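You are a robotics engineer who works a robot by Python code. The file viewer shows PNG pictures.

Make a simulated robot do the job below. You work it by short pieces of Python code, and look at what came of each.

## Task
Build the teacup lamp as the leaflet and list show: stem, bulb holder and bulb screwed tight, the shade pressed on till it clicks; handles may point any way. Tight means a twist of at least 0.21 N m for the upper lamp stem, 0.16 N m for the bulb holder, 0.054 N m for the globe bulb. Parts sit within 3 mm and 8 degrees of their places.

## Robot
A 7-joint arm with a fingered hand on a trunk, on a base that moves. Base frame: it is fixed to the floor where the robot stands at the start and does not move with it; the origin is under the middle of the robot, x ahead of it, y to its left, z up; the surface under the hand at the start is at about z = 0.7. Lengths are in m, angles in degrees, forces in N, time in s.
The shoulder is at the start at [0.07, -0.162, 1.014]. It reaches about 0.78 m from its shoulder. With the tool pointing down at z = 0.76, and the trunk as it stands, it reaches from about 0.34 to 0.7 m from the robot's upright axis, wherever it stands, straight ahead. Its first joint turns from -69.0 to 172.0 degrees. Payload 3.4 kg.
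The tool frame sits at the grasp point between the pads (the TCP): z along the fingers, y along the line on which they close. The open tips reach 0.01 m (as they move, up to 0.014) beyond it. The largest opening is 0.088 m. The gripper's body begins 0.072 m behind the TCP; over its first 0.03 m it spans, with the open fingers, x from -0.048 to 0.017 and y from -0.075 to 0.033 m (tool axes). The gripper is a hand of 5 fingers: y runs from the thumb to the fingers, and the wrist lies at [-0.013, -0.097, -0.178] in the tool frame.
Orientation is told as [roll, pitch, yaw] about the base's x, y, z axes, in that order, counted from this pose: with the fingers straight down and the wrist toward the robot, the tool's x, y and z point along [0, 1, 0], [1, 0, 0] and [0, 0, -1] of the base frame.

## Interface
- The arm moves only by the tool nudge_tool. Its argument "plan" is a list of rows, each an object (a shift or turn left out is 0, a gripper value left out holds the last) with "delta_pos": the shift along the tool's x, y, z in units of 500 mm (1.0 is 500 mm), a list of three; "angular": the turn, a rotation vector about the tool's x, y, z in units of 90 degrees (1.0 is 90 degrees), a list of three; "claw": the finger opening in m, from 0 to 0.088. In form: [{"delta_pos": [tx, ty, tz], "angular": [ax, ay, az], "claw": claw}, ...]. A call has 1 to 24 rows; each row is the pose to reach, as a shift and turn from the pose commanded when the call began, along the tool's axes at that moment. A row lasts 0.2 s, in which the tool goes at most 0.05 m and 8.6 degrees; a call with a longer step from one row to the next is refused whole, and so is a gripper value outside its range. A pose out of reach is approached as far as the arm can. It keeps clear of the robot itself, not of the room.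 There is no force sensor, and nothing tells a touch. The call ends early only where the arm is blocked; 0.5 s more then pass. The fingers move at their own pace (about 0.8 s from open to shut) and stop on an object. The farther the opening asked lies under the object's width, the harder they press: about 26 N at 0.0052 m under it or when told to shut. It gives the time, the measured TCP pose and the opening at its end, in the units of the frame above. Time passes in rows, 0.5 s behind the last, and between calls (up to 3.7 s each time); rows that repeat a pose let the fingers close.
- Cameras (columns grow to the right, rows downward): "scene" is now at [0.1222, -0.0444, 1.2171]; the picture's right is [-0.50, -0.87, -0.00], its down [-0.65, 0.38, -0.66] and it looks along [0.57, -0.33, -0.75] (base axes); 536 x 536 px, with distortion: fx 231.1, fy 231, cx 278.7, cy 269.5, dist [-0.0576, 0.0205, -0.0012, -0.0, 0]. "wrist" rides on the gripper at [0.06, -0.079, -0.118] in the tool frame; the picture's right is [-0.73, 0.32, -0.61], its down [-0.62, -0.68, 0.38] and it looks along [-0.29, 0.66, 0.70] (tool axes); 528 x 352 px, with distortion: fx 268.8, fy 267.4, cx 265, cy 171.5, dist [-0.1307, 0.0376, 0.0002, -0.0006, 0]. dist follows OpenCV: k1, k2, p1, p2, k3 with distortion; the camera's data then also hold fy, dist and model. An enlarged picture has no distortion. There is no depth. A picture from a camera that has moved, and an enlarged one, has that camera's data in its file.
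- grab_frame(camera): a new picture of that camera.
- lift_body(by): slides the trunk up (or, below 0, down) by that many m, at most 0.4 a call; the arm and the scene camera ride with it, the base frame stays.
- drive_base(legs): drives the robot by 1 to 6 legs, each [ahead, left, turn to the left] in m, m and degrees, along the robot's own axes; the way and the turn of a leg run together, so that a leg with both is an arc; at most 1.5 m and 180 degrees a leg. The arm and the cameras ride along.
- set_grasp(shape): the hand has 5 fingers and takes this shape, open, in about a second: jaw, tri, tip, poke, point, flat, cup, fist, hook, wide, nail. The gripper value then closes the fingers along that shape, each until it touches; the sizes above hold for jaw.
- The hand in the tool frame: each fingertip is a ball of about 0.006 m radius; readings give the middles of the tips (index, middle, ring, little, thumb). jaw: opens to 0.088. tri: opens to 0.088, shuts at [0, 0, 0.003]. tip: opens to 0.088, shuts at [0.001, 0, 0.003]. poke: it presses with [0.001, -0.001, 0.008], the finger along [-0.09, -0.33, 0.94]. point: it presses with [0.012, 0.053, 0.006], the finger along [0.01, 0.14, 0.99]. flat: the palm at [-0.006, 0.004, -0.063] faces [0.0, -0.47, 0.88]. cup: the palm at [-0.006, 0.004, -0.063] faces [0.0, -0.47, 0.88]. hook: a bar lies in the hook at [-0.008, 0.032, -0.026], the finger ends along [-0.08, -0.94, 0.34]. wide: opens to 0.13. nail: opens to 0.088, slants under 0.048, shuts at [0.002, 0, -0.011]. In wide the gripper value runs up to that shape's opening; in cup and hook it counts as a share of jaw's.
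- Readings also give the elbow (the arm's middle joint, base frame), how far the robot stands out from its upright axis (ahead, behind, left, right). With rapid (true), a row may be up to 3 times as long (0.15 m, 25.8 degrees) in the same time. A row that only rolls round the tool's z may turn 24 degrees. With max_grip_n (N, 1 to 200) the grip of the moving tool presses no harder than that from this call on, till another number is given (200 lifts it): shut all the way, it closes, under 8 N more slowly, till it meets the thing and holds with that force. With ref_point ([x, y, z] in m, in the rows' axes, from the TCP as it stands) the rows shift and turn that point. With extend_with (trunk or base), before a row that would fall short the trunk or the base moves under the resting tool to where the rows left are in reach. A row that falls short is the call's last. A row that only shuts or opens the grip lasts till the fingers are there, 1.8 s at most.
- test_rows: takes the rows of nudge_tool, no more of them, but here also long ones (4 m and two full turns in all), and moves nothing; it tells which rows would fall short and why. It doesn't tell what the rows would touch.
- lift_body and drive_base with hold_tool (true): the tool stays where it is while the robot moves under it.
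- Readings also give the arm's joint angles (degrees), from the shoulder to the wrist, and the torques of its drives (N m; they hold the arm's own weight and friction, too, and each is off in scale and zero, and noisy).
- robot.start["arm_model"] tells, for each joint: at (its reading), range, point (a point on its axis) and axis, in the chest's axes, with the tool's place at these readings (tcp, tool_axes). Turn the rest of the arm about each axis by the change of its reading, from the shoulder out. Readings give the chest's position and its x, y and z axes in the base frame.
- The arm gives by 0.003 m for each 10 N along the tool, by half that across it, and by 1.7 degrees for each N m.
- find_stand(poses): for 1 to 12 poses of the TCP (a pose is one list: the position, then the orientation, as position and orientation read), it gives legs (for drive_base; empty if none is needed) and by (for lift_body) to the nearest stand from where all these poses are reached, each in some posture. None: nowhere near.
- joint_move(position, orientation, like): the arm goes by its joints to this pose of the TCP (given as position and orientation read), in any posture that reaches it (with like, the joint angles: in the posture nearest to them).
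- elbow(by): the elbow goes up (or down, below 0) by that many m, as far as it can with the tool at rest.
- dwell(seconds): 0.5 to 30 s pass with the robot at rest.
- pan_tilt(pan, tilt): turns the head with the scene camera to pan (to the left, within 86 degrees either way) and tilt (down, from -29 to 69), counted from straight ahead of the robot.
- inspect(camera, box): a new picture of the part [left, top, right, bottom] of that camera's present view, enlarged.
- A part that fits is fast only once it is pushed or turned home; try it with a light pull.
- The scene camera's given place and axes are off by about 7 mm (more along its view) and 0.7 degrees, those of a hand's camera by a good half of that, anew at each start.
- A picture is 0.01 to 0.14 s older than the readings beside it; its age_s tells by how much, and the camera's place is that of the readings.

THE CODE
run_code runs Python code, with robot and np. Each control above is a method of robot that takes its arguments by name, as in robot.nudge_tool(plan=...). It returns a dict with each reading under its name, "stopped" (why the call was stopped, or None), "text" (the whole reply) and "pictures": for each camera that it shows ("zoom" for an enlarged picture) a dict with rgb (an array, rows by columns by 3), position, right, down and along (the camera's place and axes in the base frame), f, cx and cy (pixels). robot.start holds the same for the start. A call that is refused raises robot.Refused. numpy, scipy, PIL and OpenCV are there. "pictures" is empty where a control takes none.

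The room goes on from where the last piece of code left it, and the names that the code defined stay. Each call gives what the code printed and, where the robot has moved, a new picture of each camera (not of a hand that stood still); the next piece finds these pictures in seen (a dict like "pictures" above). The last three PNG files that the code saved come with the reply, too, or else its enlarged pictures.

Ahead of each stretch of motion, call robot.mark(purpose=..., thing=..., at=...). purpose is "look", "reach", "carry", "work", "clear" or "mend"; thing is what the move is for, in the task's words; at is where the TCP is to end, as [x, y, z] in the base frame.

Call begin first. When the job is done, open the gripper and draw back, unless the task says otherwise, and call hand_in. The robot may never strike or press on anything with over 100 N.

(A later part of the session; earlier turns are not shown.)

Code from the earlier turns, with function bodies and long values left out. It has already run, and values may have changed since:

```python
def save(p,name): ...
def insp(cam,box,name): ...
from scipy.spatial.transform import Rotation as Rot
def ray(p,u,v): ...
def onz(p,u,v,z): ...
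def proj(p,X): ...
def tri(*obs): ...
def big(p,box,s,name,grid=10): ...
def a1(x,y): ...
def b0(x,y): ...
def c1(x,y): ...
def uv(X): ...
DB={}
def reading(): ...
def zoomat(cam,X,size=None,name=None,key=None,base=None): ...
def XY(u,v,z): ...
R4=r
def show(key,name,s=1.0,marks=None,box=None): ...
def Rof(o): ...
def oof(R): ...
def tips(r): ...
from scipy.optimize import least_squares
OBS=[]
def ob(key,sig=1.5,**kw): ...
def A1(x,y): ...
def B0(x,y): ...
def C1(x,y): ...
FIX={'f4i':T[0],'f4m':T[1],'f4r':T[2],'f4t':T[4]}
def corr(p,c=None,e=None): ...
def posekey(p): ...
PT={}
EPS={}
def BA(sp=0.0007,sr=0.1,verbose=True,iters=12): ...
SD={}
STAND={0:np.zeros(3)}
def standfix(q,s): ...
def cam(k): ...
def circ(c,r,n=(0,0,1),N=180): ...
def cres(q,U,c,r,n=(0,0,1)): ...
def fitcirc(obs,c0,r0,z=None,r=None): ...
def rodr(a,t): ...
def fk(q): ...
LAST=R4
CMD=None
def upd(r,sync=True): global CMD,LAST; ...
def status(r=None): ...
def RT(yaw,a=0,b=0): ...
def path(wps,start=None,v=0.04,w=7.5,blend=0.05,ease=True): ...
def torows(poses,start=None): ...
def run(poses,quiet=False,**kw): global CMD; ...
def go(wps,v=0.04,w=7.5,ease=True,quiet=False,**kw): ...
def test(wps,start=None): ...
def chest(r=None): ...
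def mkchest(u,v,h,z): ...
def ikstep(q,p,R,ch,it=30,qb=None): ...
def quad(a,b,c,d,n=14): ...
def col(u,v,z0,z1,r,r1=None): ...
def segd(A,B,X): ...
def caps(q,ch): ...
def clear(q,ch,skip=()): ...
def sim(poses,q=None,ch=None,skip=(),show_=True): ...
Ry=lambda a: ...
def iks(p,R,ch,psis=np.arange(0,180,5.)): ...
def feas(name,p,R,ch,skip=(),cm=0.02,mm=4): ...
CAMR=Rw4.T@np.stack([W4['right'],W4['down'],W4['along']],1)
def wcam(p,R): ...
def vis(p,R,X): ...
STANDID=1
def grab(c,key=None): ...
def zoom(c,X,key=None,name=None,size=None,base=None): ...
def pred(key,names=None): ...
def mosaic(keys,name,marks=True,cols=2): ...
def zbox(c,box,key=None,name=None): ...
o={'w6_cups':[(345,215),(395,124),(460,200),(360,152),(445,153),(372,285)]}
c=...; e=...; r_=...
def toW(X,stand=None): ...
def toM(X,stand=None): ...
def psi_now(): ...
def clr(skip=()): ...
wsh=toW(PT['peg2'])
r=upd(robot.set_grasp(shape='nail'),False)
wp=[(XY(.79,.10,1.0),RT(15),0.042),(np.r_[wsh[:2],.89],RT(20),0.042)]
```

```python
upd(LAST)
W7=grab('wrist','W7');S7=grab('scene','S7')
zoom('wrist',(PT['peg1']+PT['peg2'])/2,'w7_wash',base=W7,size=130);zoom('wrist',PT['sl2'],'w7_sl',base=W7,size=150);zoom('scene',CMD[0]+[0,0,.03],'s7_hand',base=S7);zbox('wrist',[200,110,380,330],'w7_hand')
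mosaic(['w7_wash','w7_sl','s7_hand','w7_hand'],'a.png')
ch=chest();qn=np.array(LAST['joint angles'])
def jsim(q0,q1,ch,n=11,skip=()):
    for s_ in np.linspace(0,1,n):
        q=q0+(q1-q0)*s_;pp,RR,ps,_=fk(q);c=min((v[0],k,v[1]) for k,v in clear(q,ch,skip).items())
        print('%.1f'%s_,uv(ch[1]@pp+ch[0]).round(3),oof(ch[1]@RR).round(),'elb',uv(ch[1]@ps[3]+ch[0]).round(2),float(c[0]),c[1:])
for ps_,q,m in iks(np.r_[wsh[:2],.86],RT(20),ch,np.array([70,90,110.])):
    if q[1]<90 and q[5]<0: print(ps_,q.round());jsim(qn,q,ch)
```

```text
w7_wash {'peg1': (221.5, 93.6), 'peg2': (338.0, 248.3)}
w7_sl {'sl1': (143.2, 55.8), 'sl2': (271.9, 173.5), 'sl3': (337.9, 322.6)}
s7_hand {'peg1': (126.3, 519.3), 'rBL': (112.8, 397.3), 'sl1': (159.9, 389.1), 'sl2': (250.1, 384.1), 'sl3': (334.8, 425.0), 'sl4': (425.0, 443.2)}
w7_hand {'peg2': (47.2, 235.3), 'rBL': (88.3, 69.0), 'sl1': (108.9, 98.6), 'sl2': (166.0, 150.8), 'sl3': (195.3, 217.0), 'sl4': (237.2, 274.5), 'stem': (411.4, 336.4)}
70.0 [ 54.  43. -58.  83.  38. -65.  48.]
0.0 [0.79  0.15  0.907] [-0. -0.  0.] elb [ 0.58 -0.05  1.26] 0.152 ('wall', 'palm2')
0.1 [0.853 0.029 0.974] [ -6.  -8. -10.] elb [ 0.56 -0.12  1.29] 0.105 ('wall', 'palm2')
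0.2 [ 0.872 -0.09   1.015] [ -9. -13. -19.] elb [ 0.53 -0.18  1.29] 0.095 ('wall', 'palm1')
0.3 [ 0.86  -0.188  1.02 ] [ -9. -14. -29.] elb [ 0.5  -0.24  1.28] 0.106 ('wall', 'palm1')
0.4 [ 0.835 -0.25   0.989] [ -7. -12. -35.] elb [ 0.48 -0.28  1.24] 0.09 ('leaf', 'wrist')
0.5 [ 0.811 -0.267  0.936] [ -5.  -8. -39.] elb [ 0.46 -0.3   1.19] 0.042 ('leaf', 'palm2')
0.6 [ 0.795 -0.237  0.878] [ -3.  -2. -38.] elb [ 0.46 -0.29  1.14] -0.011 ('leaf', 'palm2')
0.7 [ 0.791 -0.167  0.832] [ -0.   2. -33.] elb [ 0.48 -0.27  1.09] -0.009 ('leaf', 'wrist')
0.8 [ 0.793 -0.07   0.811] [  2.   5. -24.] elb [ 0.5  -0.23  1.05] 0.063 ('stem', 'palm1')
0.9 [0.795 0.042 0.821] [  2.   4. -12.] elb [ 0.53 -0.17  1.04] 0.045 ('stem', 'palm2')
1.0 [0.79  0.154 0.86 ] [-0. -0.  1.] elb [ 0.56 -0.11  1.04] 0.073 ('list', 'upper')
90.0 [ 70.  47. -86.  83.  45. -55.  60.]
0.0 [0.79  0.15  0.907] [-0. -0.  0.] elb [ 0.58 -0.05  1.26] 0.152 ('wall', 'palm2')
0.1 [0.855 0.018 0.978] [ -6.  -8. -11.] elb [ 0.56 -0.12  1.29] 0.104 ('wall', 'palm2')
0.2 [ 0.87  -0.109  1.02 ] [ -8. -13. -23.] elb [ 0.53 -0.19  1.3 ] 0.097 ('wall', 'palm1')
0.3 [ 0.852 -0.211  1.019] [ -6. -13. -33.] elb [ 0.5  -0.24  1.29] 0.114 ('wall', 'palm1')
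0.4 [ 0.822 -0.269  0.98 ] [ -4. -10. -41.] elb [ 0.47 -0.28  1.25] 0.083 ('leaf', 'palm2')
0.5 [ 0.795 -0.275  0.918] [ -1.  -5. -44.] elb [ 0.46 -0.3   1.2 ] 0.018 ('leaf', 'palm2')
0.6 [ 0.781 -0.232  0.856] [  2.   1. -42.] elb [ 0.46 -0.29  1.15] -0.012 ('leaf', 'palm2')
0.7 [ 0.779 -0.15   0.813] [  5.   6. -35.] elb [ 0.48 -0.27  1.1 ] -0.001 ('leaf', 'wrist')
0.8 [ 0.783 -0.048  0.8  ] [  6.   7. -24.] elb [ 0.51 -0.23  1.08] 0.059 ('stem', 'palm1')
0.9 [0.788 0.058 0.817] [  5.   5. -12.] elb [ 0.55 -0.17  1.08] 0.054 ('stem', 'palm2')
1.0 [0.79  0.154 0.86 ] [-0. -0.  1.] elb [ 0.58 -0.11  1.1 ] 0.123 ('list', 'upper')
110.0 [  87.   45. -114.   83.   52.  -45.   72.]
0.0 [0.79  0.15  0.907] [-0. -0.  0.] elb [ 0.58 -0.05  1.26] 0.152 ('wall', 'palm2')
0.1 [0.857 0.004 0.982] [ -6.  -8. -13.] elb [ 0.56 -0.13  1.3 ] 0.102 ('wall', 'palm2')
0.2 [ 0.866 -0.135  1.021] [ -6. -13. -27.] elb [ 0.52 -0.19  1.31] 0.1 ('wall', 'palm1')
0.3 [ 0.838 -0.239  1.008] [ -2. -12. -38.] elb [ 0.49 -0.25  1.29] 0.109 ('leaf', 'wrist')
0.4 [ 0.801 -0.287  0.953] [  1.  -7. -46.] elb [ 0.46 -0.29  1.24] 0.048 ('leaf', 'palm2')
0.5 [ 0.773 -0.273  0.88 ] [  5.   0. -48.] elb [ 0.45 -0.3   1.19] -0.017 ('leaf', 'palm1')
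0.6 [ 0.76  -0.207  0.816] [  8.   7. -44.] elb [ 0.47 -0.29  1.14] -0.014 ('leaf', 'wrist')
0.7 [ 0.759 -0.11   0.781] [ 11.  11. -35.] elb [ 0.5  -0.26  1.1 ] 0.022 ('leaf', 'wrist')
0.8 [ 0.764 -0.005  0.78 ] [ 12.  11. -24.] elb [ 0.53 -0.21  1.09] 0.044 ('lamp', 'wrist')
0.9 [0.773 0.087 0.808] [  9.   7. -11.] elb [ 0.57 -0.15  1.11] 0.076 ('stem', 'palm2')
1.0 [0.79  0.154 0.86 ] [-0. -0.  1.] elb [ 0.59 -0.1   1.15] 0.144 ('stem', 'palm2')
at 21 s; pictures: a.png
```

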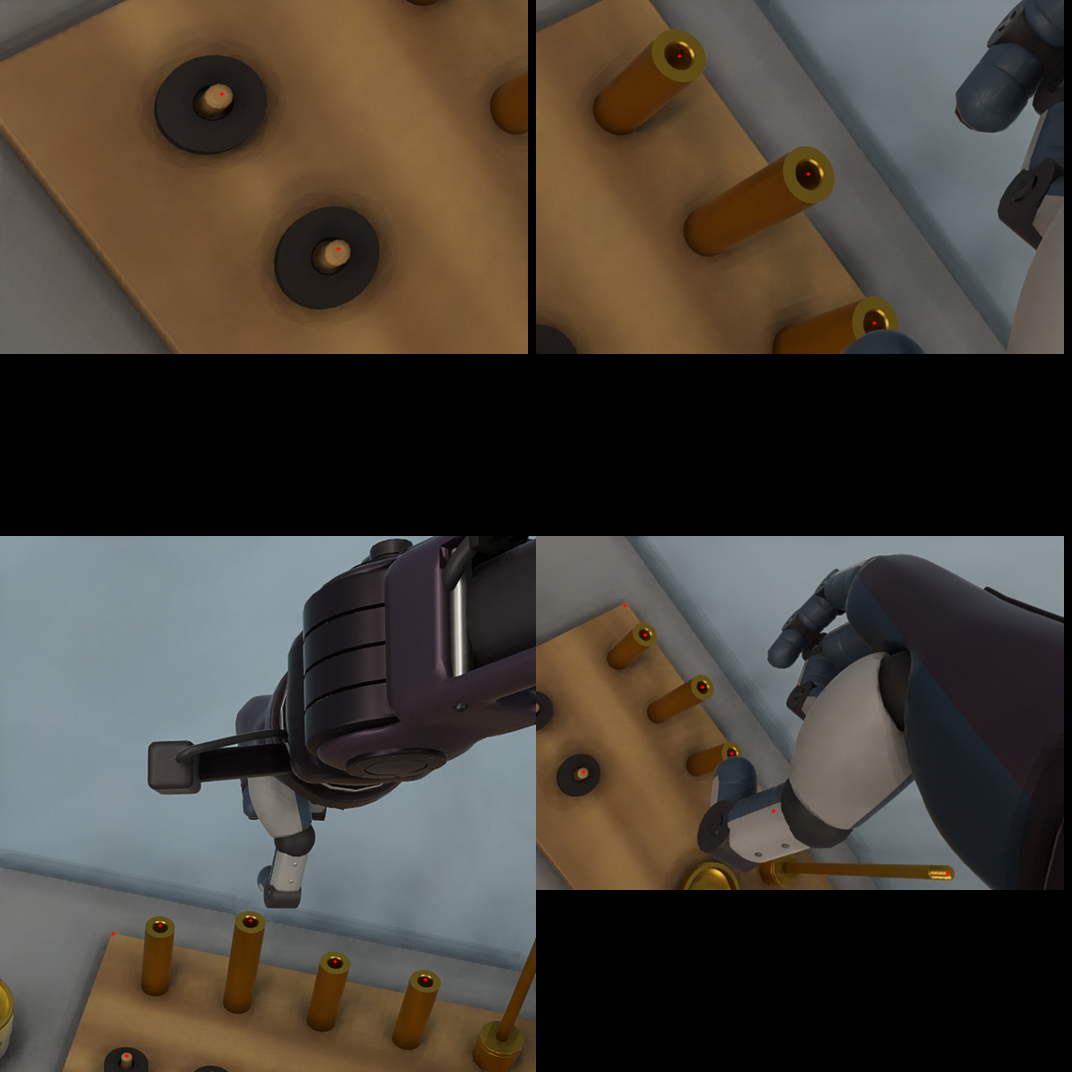

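```python
def jinfo(q0,q1,ch,skip=()):
    P_=[];c=(9,)
    for s_ in np.linspace(0,1,15):
        q=q0+(q1-q0)*s_;pp,RR,ps,_=fk(q);P_.append(ch[1]@pp+ch[0]);c=min(c,min((float(v[0]),k,v[1]) for k,v in clear(q,ch,skip).items()))
    P_=np.array(P_);dev=max(segd(P_[0],P_[-1],p[None]) for p in P_)
    return round(dev,3),round(P_[:,2].min(),3),round(np.linalg.norm(np.diff(P_,axis=0),axis=1).sum(),3),c
for tp in (XY(.68,0,1.0),XY(.72,.03,1.02),XY(.66,-.04,1.02),XY(.72,.05,.98)):
  for ps_,q,m in iks(tp,RT(25),ch,np.array([70,80,90,100.])):
    if q[1]<90 and q[5]<0: print(uv(tp),ps_,q.round(),jinfo(qn,q,ch))
```

```text
[ 0.68 -0.    1.  ] 70.0 [ 17.  73.  -5. 126.  59. -81.  41.] (np.float64(0.136), np.float64(0.907), np.float64(0.436), (0.12, 'list', 'upper'))
[ 0.68 -0.    1.  ] 80.0 [ 25.  81. -19. 126.  61. -73.  45.] (np.float64(0.14), np.float64(0.907), np.float64(0.45), (0.125, 'leaf', 'palm2'))
[ 0.68 -0.    1.  ] 90.0 [ 96.  87. -96. 126.  63. -64.  50.] (np.float64(0.241), np.float64(0.907), np.float64(0.738), (0.082, 'leaf', 'palm2'))
[0.72 0.03 1.02] 80.0 [ 67.  76. -58. 116.  64. -73.  44.] (np.float64(0.225), np.float64(0.907), np.float64(0.661), (0.093, 'leaf', 'palm2'))
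[0.72 0.03 1.02] 90.0 [101.  78. -98. 116.  67. -65.  48.] (np.float64(0.268), np.float64(0.907), np.float64(0.79), (0.062, 'leaf', 'palm2'))
[0.72 0.03 1.02] 100.0 [ 131.   74. -133.  116.   69.  -57.   52.] (np.float64(0.296), np.float64(0.907), np.float64(0.89), (0.033, 'leaf', 'palm2'))
[ 0.66 -0.04  1.02] 70.0 [-13.  76.  29. 130.  66. -81.  37.] (np.float64(0.079), np.float64(0.907), np.float64(0.32), (0.145, 'list', 'upper'))
[ 0.66 -0.04  1.02] 80.0 [-41.  82.  51. 130.  68. -72.  40.] (np.float64(0.03), np.float64(0.907), np.float64(0.266), (0.152, 'wall', 'palm2'))
[0.72 0.05 0.98] 70.0 [ 43.  66. -35. 115.  54. -79.  42.] (np.float64(0.226), np.float64(0.907), np.float64(0.621), (0.074, 'leaf', 'palm2'))
[0.72 0.05 0.98] 80.0 [ 58.  72. -55. 115.  57. -72.  47.] (np.float64(0.244), np.float64(0.907), np.float64(0.67), (0.066, 'leaf', 'palm2'))
[0.72 0.05 0.98] 90.0 [ 84.  74. -86. 115.  59. -64.  53.] (np.float64(0.276), np.float64(0.907), np.float64(0.764), (0.045, 'leaf', 'palm2'))
[0.72 0.05 0.98] 100.0 [ 111.   73. -118.  115.   61.  -56.   58.] (np.float64(0.306), np.float64(0.907), np.float64(0.857), (0.024, 'leaf', 'palm2'))
at 21 s; pictures: none, as the robot has not moved
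```

```python
ob('w7_wash',peg1=(219,96),peg2=(337,252));ob('w7_sl',sl1=(143,56),sl2=(273,175));ob('s7_hand',sl1=(160,390),sl2=(250,385),sl3=(335,427),sl4=(426,445))
tp=XY(.68,0,1.0)
robot.mark(purpose="mend",thing="arm posture for the rubber washer",at=tp.round(3).tolist())
r=upd(robot.joint_move(position=tp.tolist(),orientation=oof(RT(25)).tolist(),like=[23,79,-16,126,61,-74,44]));status();clr()
BA();wsh=toW(PT['peg2'])
test([(XY(.76,.11,.95),RT(20)),(np.r_[wsh[:2],.86],RT(20)),(np.r_[wsh[:2],.712],RT(20))]);
```

```text
t 24.4 stop None pos [ 0.6415 -0.2244  1.0012] uv [0.6796 0.0002 1.0012] ori [-0.1, 0.0, 5.5] grip 0.0428 nail
  q [25.1, 78.7, -16.6, 126.3, 60.9, -76.6, 44.8] tq [5.84, 8.97, 4.53, 0.21, -0.29, 0.32, -0.01] elbow uv [ 0.4818 -0.2771  1.1209] base [0.1572, 0.0117, 10.5] chest z 1.1704
  meas-cmd mm [0. 0. 0.] deg [0. 0. 0.]
  psi 77.0 {}
cost 64.7 326
scene [  0.6  -3.9 -13.8] [-0.11 -0.27 -0.89] sd [1.4 1.2 1.2] [0.1  0.13 0.12]
wrist [ 0.7 -1.4 -2.9] [-0.07  0.18  0.16] sd [0.7 0.7 1.2] [0.14 0.13 0.12]
stands {0: array([ 0., -0.,  0.]), 1: array([ 0.0016, -0.0002,  0.0024])}
W0 rms 0.80 [ 0.4 -0.5 -0.2] [0.06 0.06 0.04] [('gcup', [0.3, 2.0])]
every row is in reach
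fingertips at the last pose, as now bent (base frame): [[0.821, -0.113, 0.722], [0.792, -0.122, 0.751], [0.789, -0.135, 0.758], [0.788, -0.145, 0.763], [0.767, -0.114, 0.723]]
at 24 s; pictures: scene, wrist
```

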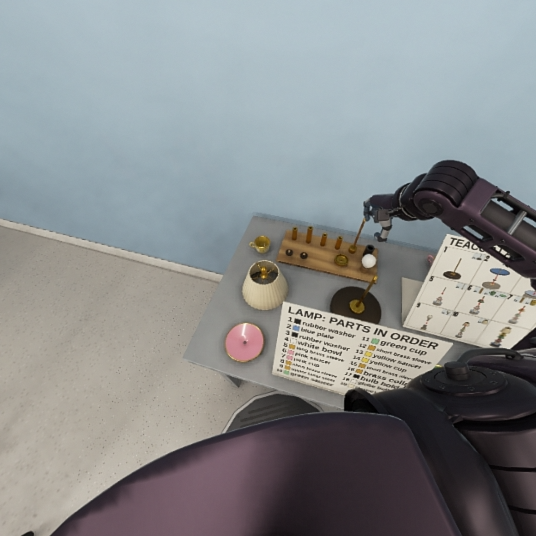

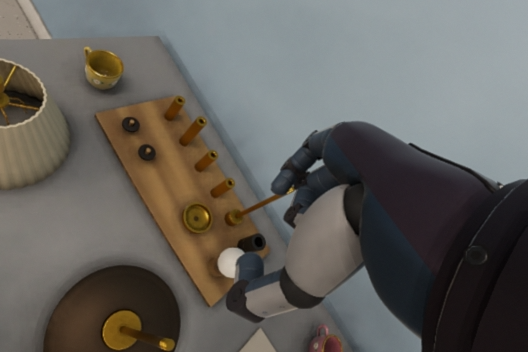

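```python
W8=grab('wrist','W8');zoom('wrist',PT['rod']-[0,0,.05],'w8_rod',base=W8,size=110);zoom('wrist',XY(.63,.25,.78),'w8_shade',base=W8,size=170);zoom('wrist',PT['colh'],'w8_rack',base=W8,size=150)
def move(wps,v=0.04,w=7.5,ease=True,quiet=False,**kw):
    ps_=path(wps,v=v,w=w,ease=ease)
    t=robot.test_rows(plan=torows(ps_[::-1][::(len(ps_)+23)//24][::-1]))['text']
    if not t.startswith('every row'): print('NOT MOVED:',t);raise RuntimeError('short')
    return run(ps_,quiet=quiet,**kw)
robot.mark(purpose="reach",thing="rubber washer",at=[round(wsh[0],3),round(wsh[1],3),0.712])
move([(XY(.77,.13,.95),RT(20)),(np.r_[wsh[:2],.84],RT(20))]);clr()
mosaic(['w8_rod','w8_shade','w8_rack'],'a.png')
```

```text
t 26.8 stop None pos [ 0.7944 -0.1123  0.8377] uv [0.7869 0.1566 0.8377] ori [0.0, 0.3, 1.2] grip 0.0428 nail
  q [54.5, 42.8, -63.2, 81.3, 37.4, -61.2, 50.1] tq [11.12, 4.37, 4.4, 2.12, -0.38, 0.37, 0.02] elbow uv [ 0.5567 -0.1046  1.0402] base [0.1572, 0.0117, 10.5] chest z 1.1734
  meas-cmd mm [-0.5  2.6 -2.3] deg [-0.   0.3  0.5]
  psi 74.0 {'list': (0.072, 'upper'), 'lamp': (0.091, 'fore')}
w8_rod {'disc': (145.6, 249.0), 'rod': (351.7, 307.7)}
w8_shade {'peg1': (421.8, 246.0), 'peg2': (469.3, 324.5), 'tabBL': (489.6, 6.9), 'rFL': (312.9, 222.3)}
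w8_rack {'bulb': (399.1, 322.7), 'colh': (276.3, 172.6), 'hold': (489.9, 250.4), 'rBR': (526.0, 282.6), 'sl4': (393.6, 49.6)}
at 27 s; pictures: scene, wrist, a.png
```

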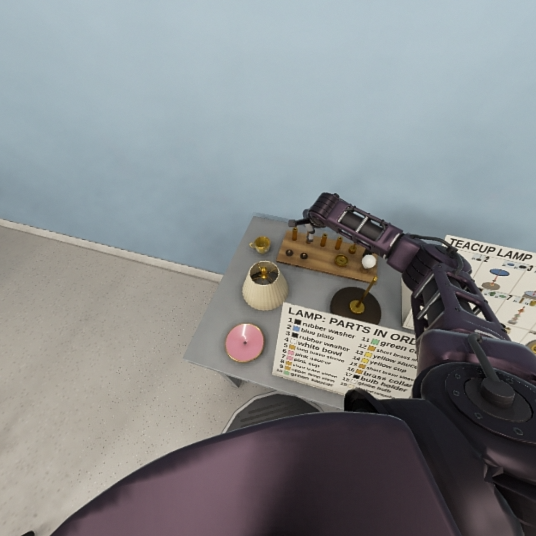

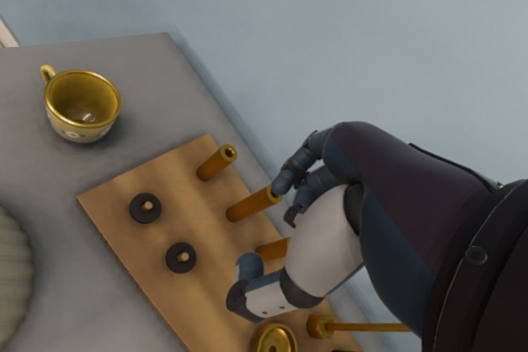

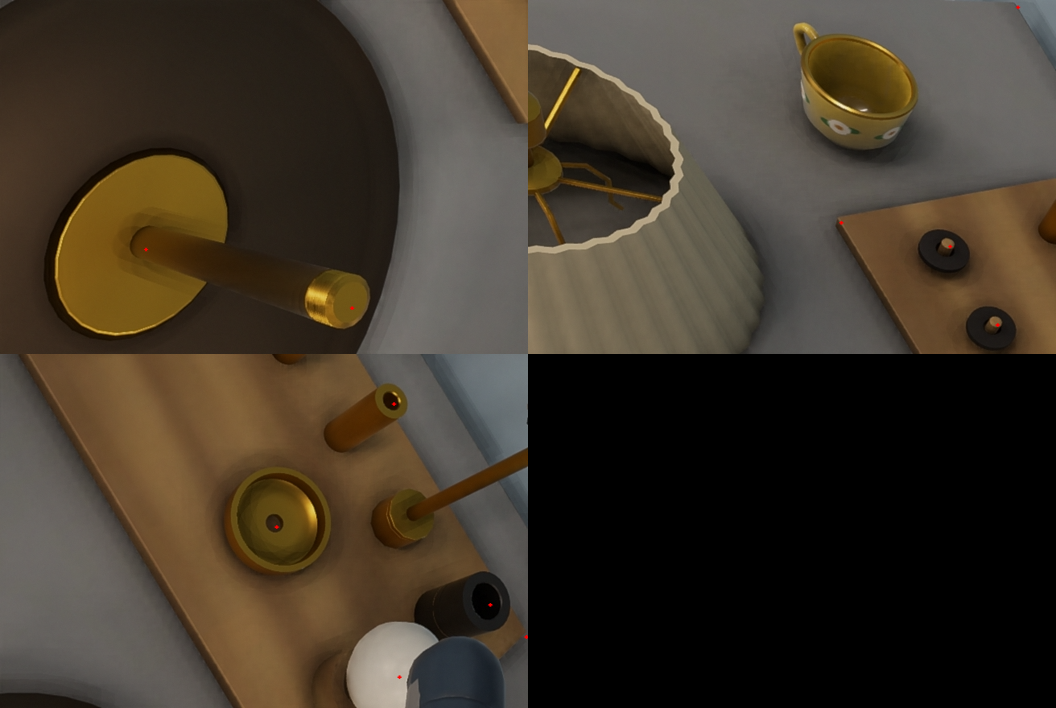

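```python
ob('w8_rod',disc=(141,243),rod=(349,299));ob('w8_shade',peg1=(419,244),peg2=(467,322),rFL=(310,218));ob('w8_rack',colh=(274,168),hold=(487,247),sl4=(391,47))
W9=grab('wrist','W9');S9=grab('scene','S9')
zoom('wrist',PT['peg2'],'w9_w2',base=W9);zoom('wrist',PT['peg1'],'w9_w1',base=W9);zoom('wrist',PT['sl1'],'w9_sl',base=W9,size=130);zbox('wrist',[215,240,303,299],'w9_th');zbox('wrist',[245,160,333,219],'w9_ix')
mosaic(['w9_w2','w9_w1','w9_sl','w9_th','w9_ix'],'a.png')
print(proj(cam('w9_th'),toM(tips(LAST)[4])),proj(cam('w9_ix'),toM(tips(LAST)[0])),LAST['fingertips'])
Rm=Rof(LAST['orientation']);print(Rm.T@(W9['position']-LAST['position']))
```

```text
w9_w2 {'peg2': (274.9, 174.1)}
w9_w1 {'peg1': (273.3, 175.8)}
w9_sl {'rBL': (185.7, 109.5), 'sl1': (271.8, 182.0), 'sl2': (453.7, 343.4)}
w9_th {'sl3': (455.8, 27.9)}
w9_ix {'sl2': (172.1, 194.8)}
[200.0542 146.5686] [199.8399 148.6168] [[0.001, 0.0256, -0.0113], [-0.0078, -0.0031, -0.0389], [-0.0209, -0.0056, -0.0467], [-0.0314, -0.0071, -0.0529], [0.0007, -0.0281, -0.0121]]
[ 0.058  -0.077  -0.1183]
at 27 s; pictures: a.png
```

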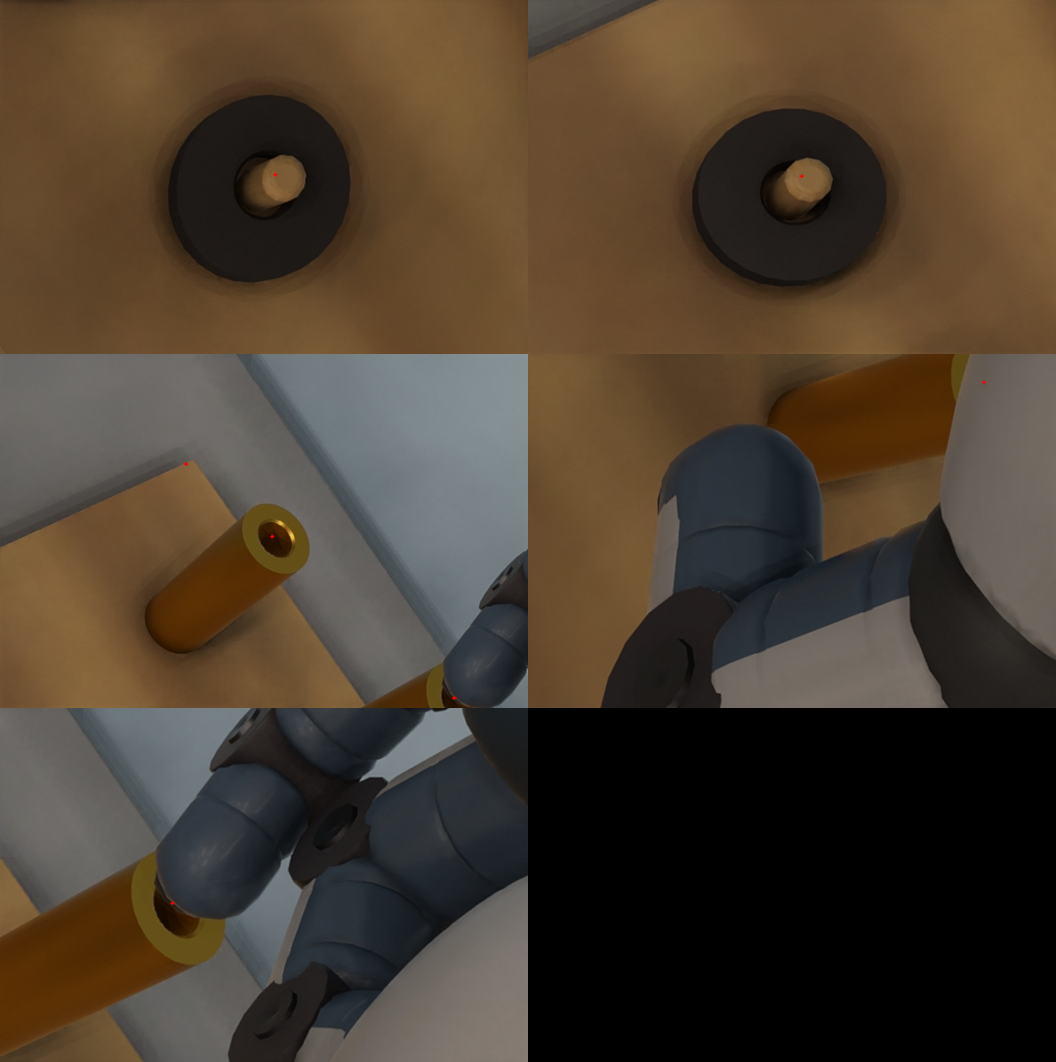

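```python
ob('w9_w2',peg2=(284,178));ob('w9_w1',peg1=(281,179));ob('w9_sl',sl1=(276,184),rBL=(191,106))
BA(sp=.001,sr=.15,verbose=2)
o={'w9_w2':[(176,192),(268,95),(350,180),(255,281),(203,122),(328,118),(322,253),(196,256)],'w7_wash':[(278,262),(334,206),(380,252),(323,308)],'w5_rackL':[(160,258),(192,232),(229,265),(197,290)]}
c,r_,e=fitcirc(o,PT['peg2'],.015);print('washer2 top',uv(c),r_,e);WC2=c
o={'w9_w2':[(234,187),(262,219),(262,152),(242,208)]}
print('hole',fitcirc(o,c,.005,z=c[2]))
o={'w9_w2':[(168,198),(180,150),(178,242),(210,272)]}
print('washer bottom',[ (z,np.abs(cres(cam('w9_w2'),o['w9_w2'],np.r_[c[:2],z],r_)).mean().round(5)) for z in c[2]-np.array([.002,.003,.004,.005])])
o={'w8_rod':[(345,270),(335,327),(369,297)]}
print('rod r',np.linalg.norm(onz(cam('w8_rod'),345,271,.8955)-onz(cam('w8_rod'),335,327,.8955))/2)
for n in ('peg1','peg2','rod','disc','rFL','rBL','rFR','rBR','colh','sl1','sl2','footBL'): print(n,uv(PT[n]),(SD[n]*1000).round(1))
```

```text
cost 66.4 350
scene [  0.7  -3.8 -12.7] [-0.07 -0.24 -0.88] sd [1.6 1.4 1.5] [0.13 0.15 0.15]
wrist [ 0.6 -1.3 -3. ] [-0.09  0.26  0.13] sd [0.8 0.9 1.3] [0.16 0.14 0.14]
stands {0: array([ 0., -0.,  0.]), 1: array([ 0.0011, -0.0007,  0.0022])}
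S0 rms 0.29 [-0.3  0.3 -0.1] [-0.04  0.03 -0.03] []
S1 rms 0.29 [ 0.3  0.1 -0.3] [-0.05  0.06 -0.02] []
W0 rms 0.80 [ 0.7 -0.6 -0.5] [0.08 0.09 0.06] [('gcup', [0.3, 2.0])]
W1 rms 0.32 [ 0.3  0.7 -0.3] [-0.07 -0.05 -0.09] []
s3_blue rms 0.45 [-0.6  0.2  0.2] [ 0.03 -0.09  0.05] []
s3_rackL rms 0.47 [-0.6  0.2  0.2] [ 0.03 -0.09  0.05] []
s3_rod rms 1.29 [-0.6  0.2  0.2] [ 0.03 -0.09  0.05] []
s4_blue rms 0.56 [ 0.5 -0.7 -0.3] [-0.   -0.05 -0.03] []
s4_hand rms 1.67 [ 0.5 -0.7 -0.3] [-0.   -0.05 -0.03] []
s4_rackL rms 0.51 [ 0.5 -0.7 -0.3] [-0.   -0.05 -0.03] []
s4_rod rms 0.86 [ 0.5 -0.7 -0.3] [-0.   -0.05 -0.03] []
s4_shade rms 0.79 [ 0.5 -0.7 -0.3] [-0.   -0.05 -0.03] []
s5_pink rms 0.68 [0.1 0.1 0.3] [0.03 0.03 0.02] []
s5_rackL rms 0.57 [0.1 0.1 0.3] [0.03 0.03 0.02] []
s5_rackR rms 0.59 [0.1 0.1 0.3] [0.03 0.03 0.02] []
s5_rod rms 0.71 [0.1 0.1 0.3] [0.03 0.03 0.02] []
s7_hand rms 0.44 [ 0.  -0.1  0. ] [ 0.04  0.01 -0.03] []
w4_f rms 0.88 [-0.3 -0.1  0.7] [-0.07 -0.07  0.04] []
w4_rackL rms 0.32 [-0.3 -0.1  0.7] [-0.07 -0.07  0.04] []
w4_rackR rms 0.61 [-0.3 -0.1  0.7] [-0.07 -0.07  0.04] []
w4_rod rms 0.70 [-0.3 -0.1  0.7] [-0.07 -0.07  0.04] []
w4_t rms 10.30 [-0.3 -0.1  0.7] [-0.07 -0.07  0.04] []
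w5_pink rms 0.62 [-0.8  0.1 -0.4] [ 0.09 -0.04  0.04] []
w5_rackL rms 0.93 [-0.8  0.1 -0.4] [ 0.09 -0.04  0.04] []
w5_rackR rms 0.46 [-0.8  0.1 -0.4] [ 0.09 -0.04  0.04] []
w5_rod rms 0.25 [-0.8  0.1 -0.4] [ 0.09 -0.04  0.04] []
w6_foot rms 0.28 [ 0.3 -0.5  0.2] [ 0.06  0.01 -0.02] []
w6_rack rms 0.23 [ 0.3 -0.5  0.2] [ 0.06  0.01 -0.02] []
w7_sl rms 0.20 [0.1 0.1 0.2] [-0.    0.02 -0.02] []
w7_wash rms 0.17 [0.1 0.1 0.2] [-0.    0.02 -0.02] []
w8_rack rms 0.46 [ 0.3  0.7 -0.3] [-0.06  0.13 -0.04] []
w8_rod rms 0.44 [ 0.3  0.7 -0.3] [-0.06  0.13 -0.04] []
w8_shade rms 0.53 [ 0.3  0.7 -0.3] [-0.06  0.13 -0.04] []
w9_sl rms 1.05 [-0.5 -0.4  0.2] [-0.04 -0.05  0.03] []
w9_w1 rms 0.17 [-0.5 -0.4  0.2] [-0.04 -0.05  0.03] []
w9_w2 rms 0.29 [-0.5 -0.4  0.2] [-0.04 -0.05  0.03] []
washer2 top [0.7891 0.1534 0.72  ] 0.014189671262595068 0.0001872368398484172
hole (array([ 0.7955, -0.116 ,  0.72  ]), np.float64(0.005110291771336828), np.float64(3.012908554397592e-05))
washer bottom [(np.float64(0.7179992950756543), np.float64(0.00036)), (np.float64(0.7169992950756543), np.float64(0.00013)), (np.float64(0.7159992950756543), np.float64(0.00021)), (np.float64(0.7149992950756543), np.float64(0.00048))]
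rod r 0.004149145696267724
peg1 [0.7886 0.2086 0.7284] [2.3 1.8 2.3]
peg2 [0.7887 0.1536 0.7281] [2.2 1.8 2.1]
rod [ 0.6302 -0.0498  0.8988] [1.6 1.2 1.6]
disc [ 0.6298 -0.0499  0.7294] [1.7 1.5 2.3]
rFL [0.7502 0.2487 0.7058] [2.7 2.  2.8]
rBL [0.9036 0.2473 0.7132] [3.5 2.1 3.3]
rFR [ 0.7491 -0.1113  0.7071] [3.9 2.8 5.5]
rBR [ 0.91   -0.1123  0.7054] [2.6 2.  3. ]
colh [0.807  0.0188 0.7135] [2.3 1.8 2.6]
sl1 [0.8681 0.2087 0.7652] [2.6 2.  2.3]
sl2 [0.8683 0.1527 0.7851] [2.4 1.9 2.2]
footBL [ 0.8057 -0.2039  0.6981] [2.3 2.1 3.1]
at 27 s; pictures: none, as the robot has not moved
```

```python
r=upd(robot.elbow(by=0.09));status();clr()
c=toW(WC2)
move([(np.r_[c[:2],.738],RT(20))],v=0.03);clr()
W10=grab('wrist','W10');S10=grab('scene','S10')
zoom('wrist',PT['peg2'],'w10_w2',base=W10,size=150);zoom('wrist',PT['peg1'],'w10_w1',base=W10);zoom('scene',PT['peg2']+[0,0,.02],'s10',base=S10)
mosaic(['w10_w2','w10_w1','s10'],'a.png')
Rm=Rof(LAST['orientation']);print(Rm.T@(W10['position']-LAST['position']))
```

```text
t 28.2 stop None pos [ 0.7943 -0.1119  0.8379] uv [0.7866 0.1569 0.8379] ori [-0.1, 0.2, 1.1] grip 0.0428 nail
  q [80.9, 44.4, -107.6, 81.4, 48.1, -45.7, 70.8] tq [12.68, 0.77, 4.28, -0.21, -0.23, 0.16, -0.07] elbow uv [ 0.5843 -0.0954  1.1269] base [0.1572, 0.0117, 10.5] chest z 1.1738
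  meas-cmd mm [0. 0. 0.] deg [0. 0. 0.]
  psi 106.0 {}
t 29.9 stop None pos [ 0.7945 -0.1173  0.7379] uv [0.7886 0.1519 0.7379] ori [0.2, -0.2, 0.8] grip 0.0428 nail
  q [68.6, 37.3, -108.1, 65.7, 40.0, -34.5, 76.2] tq [11.83, 2.58, 3.71, 0.01, -0.31, 0.06, 0.03] elbow uv [ 0.5764 -0.0661  1.0706] base [0.1572, 0.0117, 10.5] chest z 1.1727
  meas-cmd mm [-0.2 -1.5 -0.1] deg [ 0.2 -0.2  0.1]
  psi 110.0 {'list': (0.099, 'upper'), 'shade': (0.049, 'cam'), 'lamp': (0.069, 'fore')}
w10_w2 {'peg2': (270.0, 172.0)}
w10_w1 {'peg1': (273.9, 181.7)}
s10 {'colh': (487.5, 333.1), 'peg1': (180.5, 273.7), 'peg2': (267.8, 293.1), 'rBL': (166.1, 149.5), 'sl1': (214.2, 141.9), 'sl2': (305.9, 136.4), 'sl3': (391.6, 178.0), 'sl4': (483.2, 196.4), 'rFL': (101.0, 329.3)}
[ 0.0598 -0.0782 -0.1192]
at 30 s; pictures: scene, wrist, a.png
```

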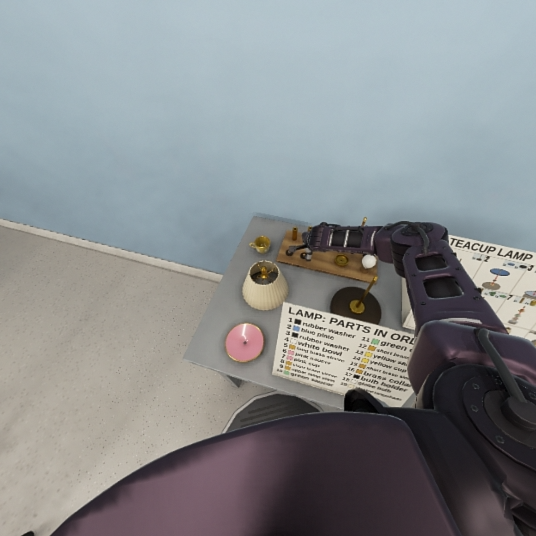

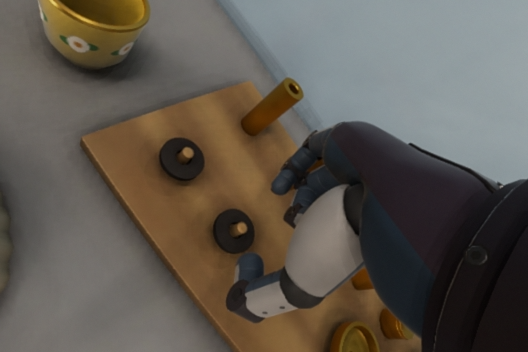

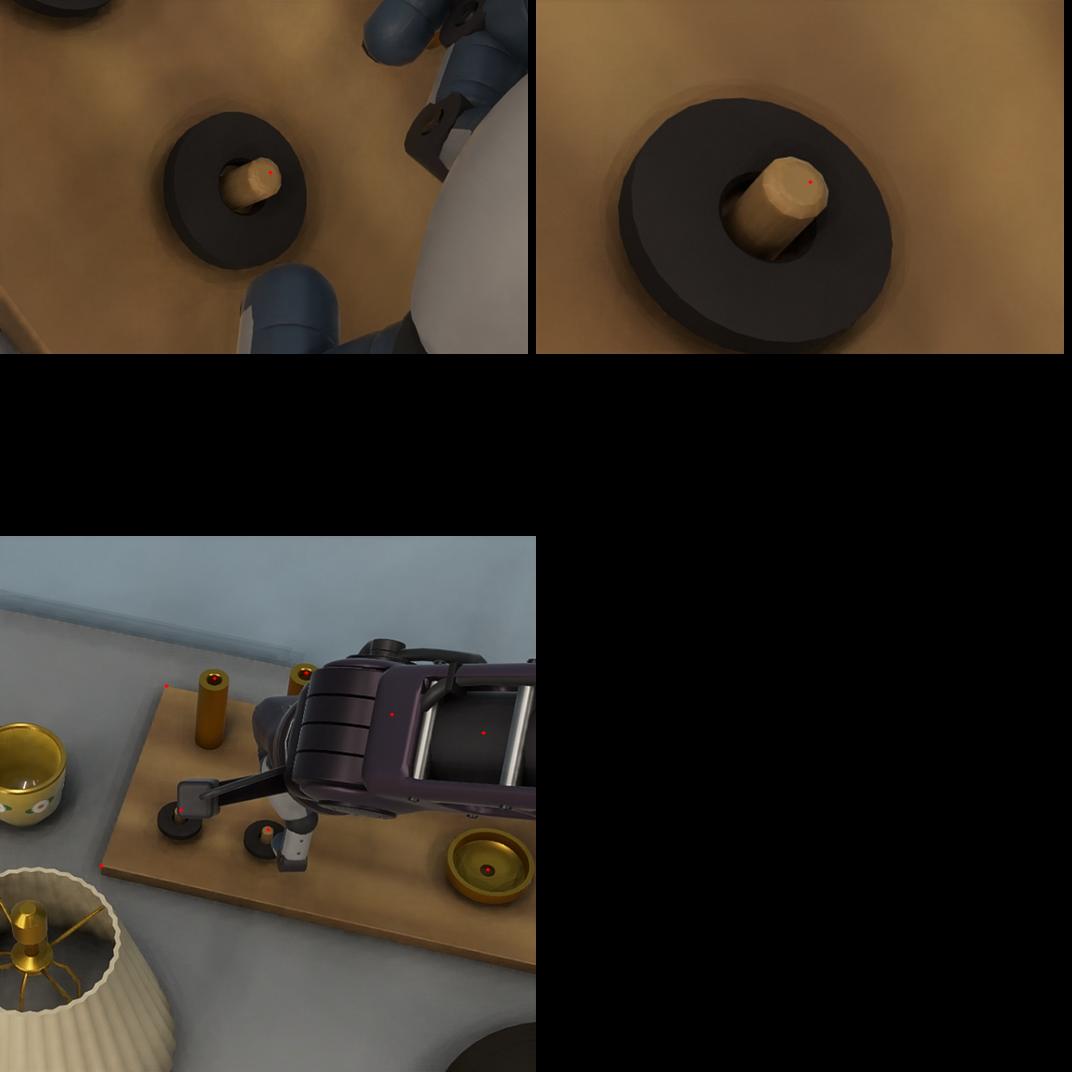

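```python
CAMP=np.array([0.0596,-0.0786,-0.1183])
def toolpic(k):
    p=dict(DB[k] if isinstance(k,str) else k);p['position']=CAMP.copy();p['right'],p['down'],p['along']=CAMR.T;p['stand']=0;return p
for k in ('w4_f','w4_t','w9_th','w9_ix'): DB['T'+k]=toolpic(k)
OBS[:]=[o for o in OBS if o[0] not in('w4_f','w4_t')]
ft4=np.array(R4['fingertips']);ft9=np.array(LAST['fingertips'])
FIX.update(T4i=ft4[0],T4m=ft4[1],T4r=ft4[2],T9i=ft9[0],T9t=ft9[4])
ob('Tw4_f',3,T4i=(171,108),T4m=(253,185),T4r=(352,241));ob('Tw9_th',4,T9t=(213,150));ob('Tw9_ix',4,T9i=(211,155))
ob('w10_w2',peg2=(265,177));ob('w10_w1',2.5,peg1=(262,185));ob('s10',sl1=(214,144),peg2=(268,295),colh=(487,334),rFL=(103,332),rBL=(168,151))
ob('W10',.7,sl1=(293,88.5),rFL=(82,138),rBL=(249,80))
BA(sp=.0008,sr=.12)
def toolcam(k): return cam(toolpic(k))
def tcp_from(k):
    q=cam(k);t=toolcam(k);Rq=np.stack([q['right'],q['down'],q['along']],1);Rt=np.stack([t['right'],t['down'],t['along']],1)
    R=Rq@Rt.T;return q['position']-R@t['position'],R
t=toolcam('w9_th');print(t['position'],proj(t,ft9[4]))
o={'w10_w2':[(174,180),(232,111),(307,200),(245,268),(192,128),(283,135),(190,240),(290,248)],'w9_w2':[(176,192),(268,95),(350,180),(255,281),(203,122),(328,118),(322,253),(196,256)],'w7_wash':[(278,262),(334,206),(380,252),(323,308)],'w5_rackL':[(160,258),(192,232),(229,265),(197,290)]}
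c,r_,e=fitcirc(o,PT['peg2'],.015);print('washer2 top',uv(c),r_,e,'peg',uv(PT['peg2']));WC2=c
p,R=tcp_from('w10_w2');print('tcp',uv(p),oof(R),'reading',uv(toM(LAST['position'])),'washer in tool',R.T@(c-p))
for n in ('peg1','peg2','rod','disc','rFL','rBL','rFR','rBR','colh','sl1','sl2','footBL'): print(n,uv(PT[n]),(SD[n]*1000).round(1))
```

```text
cost 74.2 372
scene [  0.6  -4.1 -13.6] [-0.08 -0.27 -0.9 ] sd [1.4 1.3 1.3] [0.11 0.13 0.13]
wrist [ 1.1 -2.2 -4. ] [-0.12  0.19  0.11] sd [0.8 0.8 1.3] [0.13 0.11 0.12]
stands {0: array([ 0., -0., -0.]), 1: array([ 0.0008, -0.0006,  0.002 ])}
W0 rms 0.80 [ 0.4 -0.5 -0.3] [0.07 0.08 0.06] [('gcup', [0.3, 1.9])]
[ 0.0615 -0.079  -0.1224] [219.0817 144.1752]
washer2 top [0.7878 0.1538 0.7217] 0.014202738051484703 0.00020608001756899647 peg [0.7874 0.1541 0.7295]
tcp [0.79   0.1511 0.7392] [ 0.0157 -0.2489  0.7003] reading [0.7892 0.1518 0.7379] washer in tool [ 0.0033 -0.0012  0.0176]
peg1 [0.7873 0.209  0.7299] [2.  1.7 1.7]
peg2 [0.7874 0.1541 0.7295] [1.8 1.6 1.6]
rod [ 0.6295 -0.0493  0.8996] [1.5 1.2 1.4]
disc [ 0.6289 -0.0493  0.7303] [1.6 1.3 2. ]
rFL [0.7485 0.2489 0.7076] [2.2 1.7 2.2]
rBL [0.9029 0.2481 0.7133] [2.7 1.9 2.3]
rFR [ 0.7481 -0.1106  0.7082] [3.8 2.7 5.4]
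rBR [ 0.9093 -0.1117  0.706 ] [2.3 1.9 2.6]
colh [0.8062 0.0196 0.7141] [2.1 1.6 2.2]
sl1 [0.8674 0.2094 0.7656] [2.1 1.8 1.6]
sl2 [0.8672 0.1532 0.7861] [2.1 1.8 1.8]
footBL [ 0.8048 -0.2032  0.699 ] [2.  1.9 2.7]
at 30 s; pictures: none, as the robot has not moved
```

```python
o={'w9_sl':[(243,176),(267,150),(310,193),(286,219)],'w7_sl':[(116,55),(141,29),(170,58),(146,83)]}
c1_,r1,e=fitcirc(o,PT['sl1'],.01);print(uv(c1_),r1,e)
for z in (.704,.707,.710,.713,.716,.719): print(z,cres(cam('w9_sl'),[(145,262),(180,299),(155,288)],np.r_[c1_[:2],z],r1),cres(cam('w7_sl'),[(58,110),(85,134),(65,127)],np.r_[c1_[:2],z],r1))
q=cam('w10_w1');U=np.vstack([proj(q,circ(np.r_[PT['peg1'][:2],z],r_,N=24)) for z in (.7217,.7185,.709)])
show('w10_w1','a.png',s=2,marks=U)
```

```text
[0.8684 0.2093 0.7646] 0.009537139224098119 0.00017379220381298424
0.704 [-0.002  -0.0019 -0.0029] [-0.002  -0.0021 -0.0026]
0.707 [-0.0011 -0.0011 -0.0013] [-0.0012 -0.0014 -0.0012]
0.71 [ 0.0001 -0.      0.0004] [-0.0002 -0.0005  0.0001]
0.713 [0.0014 0.0012 0.002 ] [0.0009 0.0006 0.0015]
0.716 [0.0028 0.0026 0.0037] [0.0021 0.0017 0.0029]
0.719 [0.0042 0.004  0.0054] [0.0033 0.0029 0.0043]
at 30 s; pictures: a.png
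```

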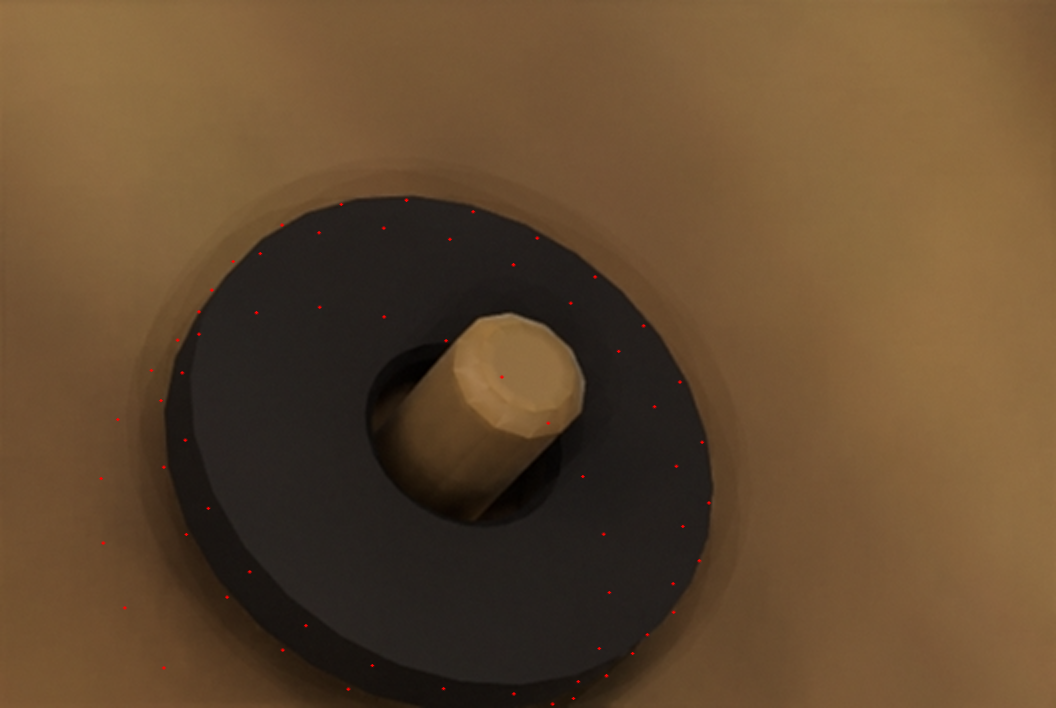

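```python
DELTA=np.zeros(3)
def lock(k):
    global DELTA
    p,R=tcp_from(k);DELTA=CMD[0]-p;print('delta mm',(DELTA*1000).round(1),'rot',np.degrees(Rot.from_matrix(CMD[1]@R.T).as_rotvec()).round(2));return p,R
def at(X,R,g=(0,0,0)): return np.array(X)-R@np.array(g,float)+DELTA
def pnp(keys,sp=.0015,sr=.15):
    """refine one camera pose from its observations, the map held fixed"""
    pk=posekey(DB[keys[0]]);O=[o for o in OBS if o[0] in keys and o[1] in PT]
    def f(e):
        EPS[pk]=e
        return np.r_[np.concatenate([(proj(cam(o[0]),PT[o[1]])-o[2:4])/o[4] for o in O]),e[:3]/sp,e[3:]/np.radians(sr)]
    s=least_squares(f,np.zeros(6),x_scale=.001);f(s.x);print('pnp',(s.x[:3]*1000).round(1),np.degrees(s.x[3:]).round(2),'res',s.fun[:-6].round(1))
lock('w10_w2')
GN=np.array([0.0012,-0.001,-0.0118]);Rg=RT(20,22);Wm=WC2-[0,0,.0016]
move([(at(Wm+[0,0,.001],Rg,GN),Rg,0.040)],v=0.01,w=5);clr()
W11=grab('wrist','W11');S11=grab('scene','S11')
zoom('wrist',PT['peg2'],'w11_w2',base=W11,size=150);zoom('wrist',PT['peg1'],'w11_w1',base=W11);zoom('scene',PT['peg2']+[0,0,.02],'s11',base=S11)
mosaic(['w11_w2','w11_w1','s11'],'a.png');print(pred('W11'),LAST['fingertips'])
```

```text
delta mm [-0.8  2.7 -1.2] rot [-0.02  0.25 -0.  ]
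t 32.0 stop None pos [ 0.7966 -0.1105  0.7101] uv [0.7884 0.159  0.7101] ori [22.2, -0.2, 0.5] grip 0.0411 nail
  q [70.3, 32.6, -131.4, 50.6, 73.0, 3.3, 72.4] tq [11.88, 2.55, 2.68, -1.37, -0.02, 0.32, -0.02] elbow uv [ 0.575  -0.0485  1.0634] base [0.1572, 0.0117, 10.5] chest z 1.1719
  meas-cmd mm [ 2.1 -1.3  1.7] deg [ 0.2 -0.2 -0.2]
  psi 138.0 {'list': (0.094, 'upper'), 'shade': (0.072, 'cam'), 'lamp': (0.036, 'fore')}
w11_w2 {'peg2': (265.9, 173.9)}
w11_w1 {'peg1': (274.5, 183.3)}
s11 {'colh': (486.9, 333.8), 'peg1': (180.4, 274.3), 'peg2': (267.7, 293.8), 'rBL': (165.7, 150.5), 'sl1': (213.8, 142.9), 'sl2': (305.6, 137.2), 'sl3': (391.1, 178.8), 'sl4': (482.7, 197.2), 'rFL': (101.0, 330.2)}
{'listTL': (409.6, 112.6), 'peg1': (198.9, 148.6), 'peg2': (271.9, 214.2), 'rBL': (263.9, 79.3), 'sl1': (297.3, 60.2), 'sl2': (386.9, 82.8), 'sl3': (442.4, 166.7), 'sl4': (521.8, 228.5), 'tabBL': (193.9, 12.0), 'rFL': (101.1, 161.7)} [[0.001, 0.0256, -0.0113], [-0.0078, -0.0031, -0.0389], [-0.0209, -0.0056, -0.0467], [-0.0314, -0.0071, -0.0529], [0.0003, -0.0268, -0.0111]]
at 32 s; pictures: scene, wrist, a.png
```

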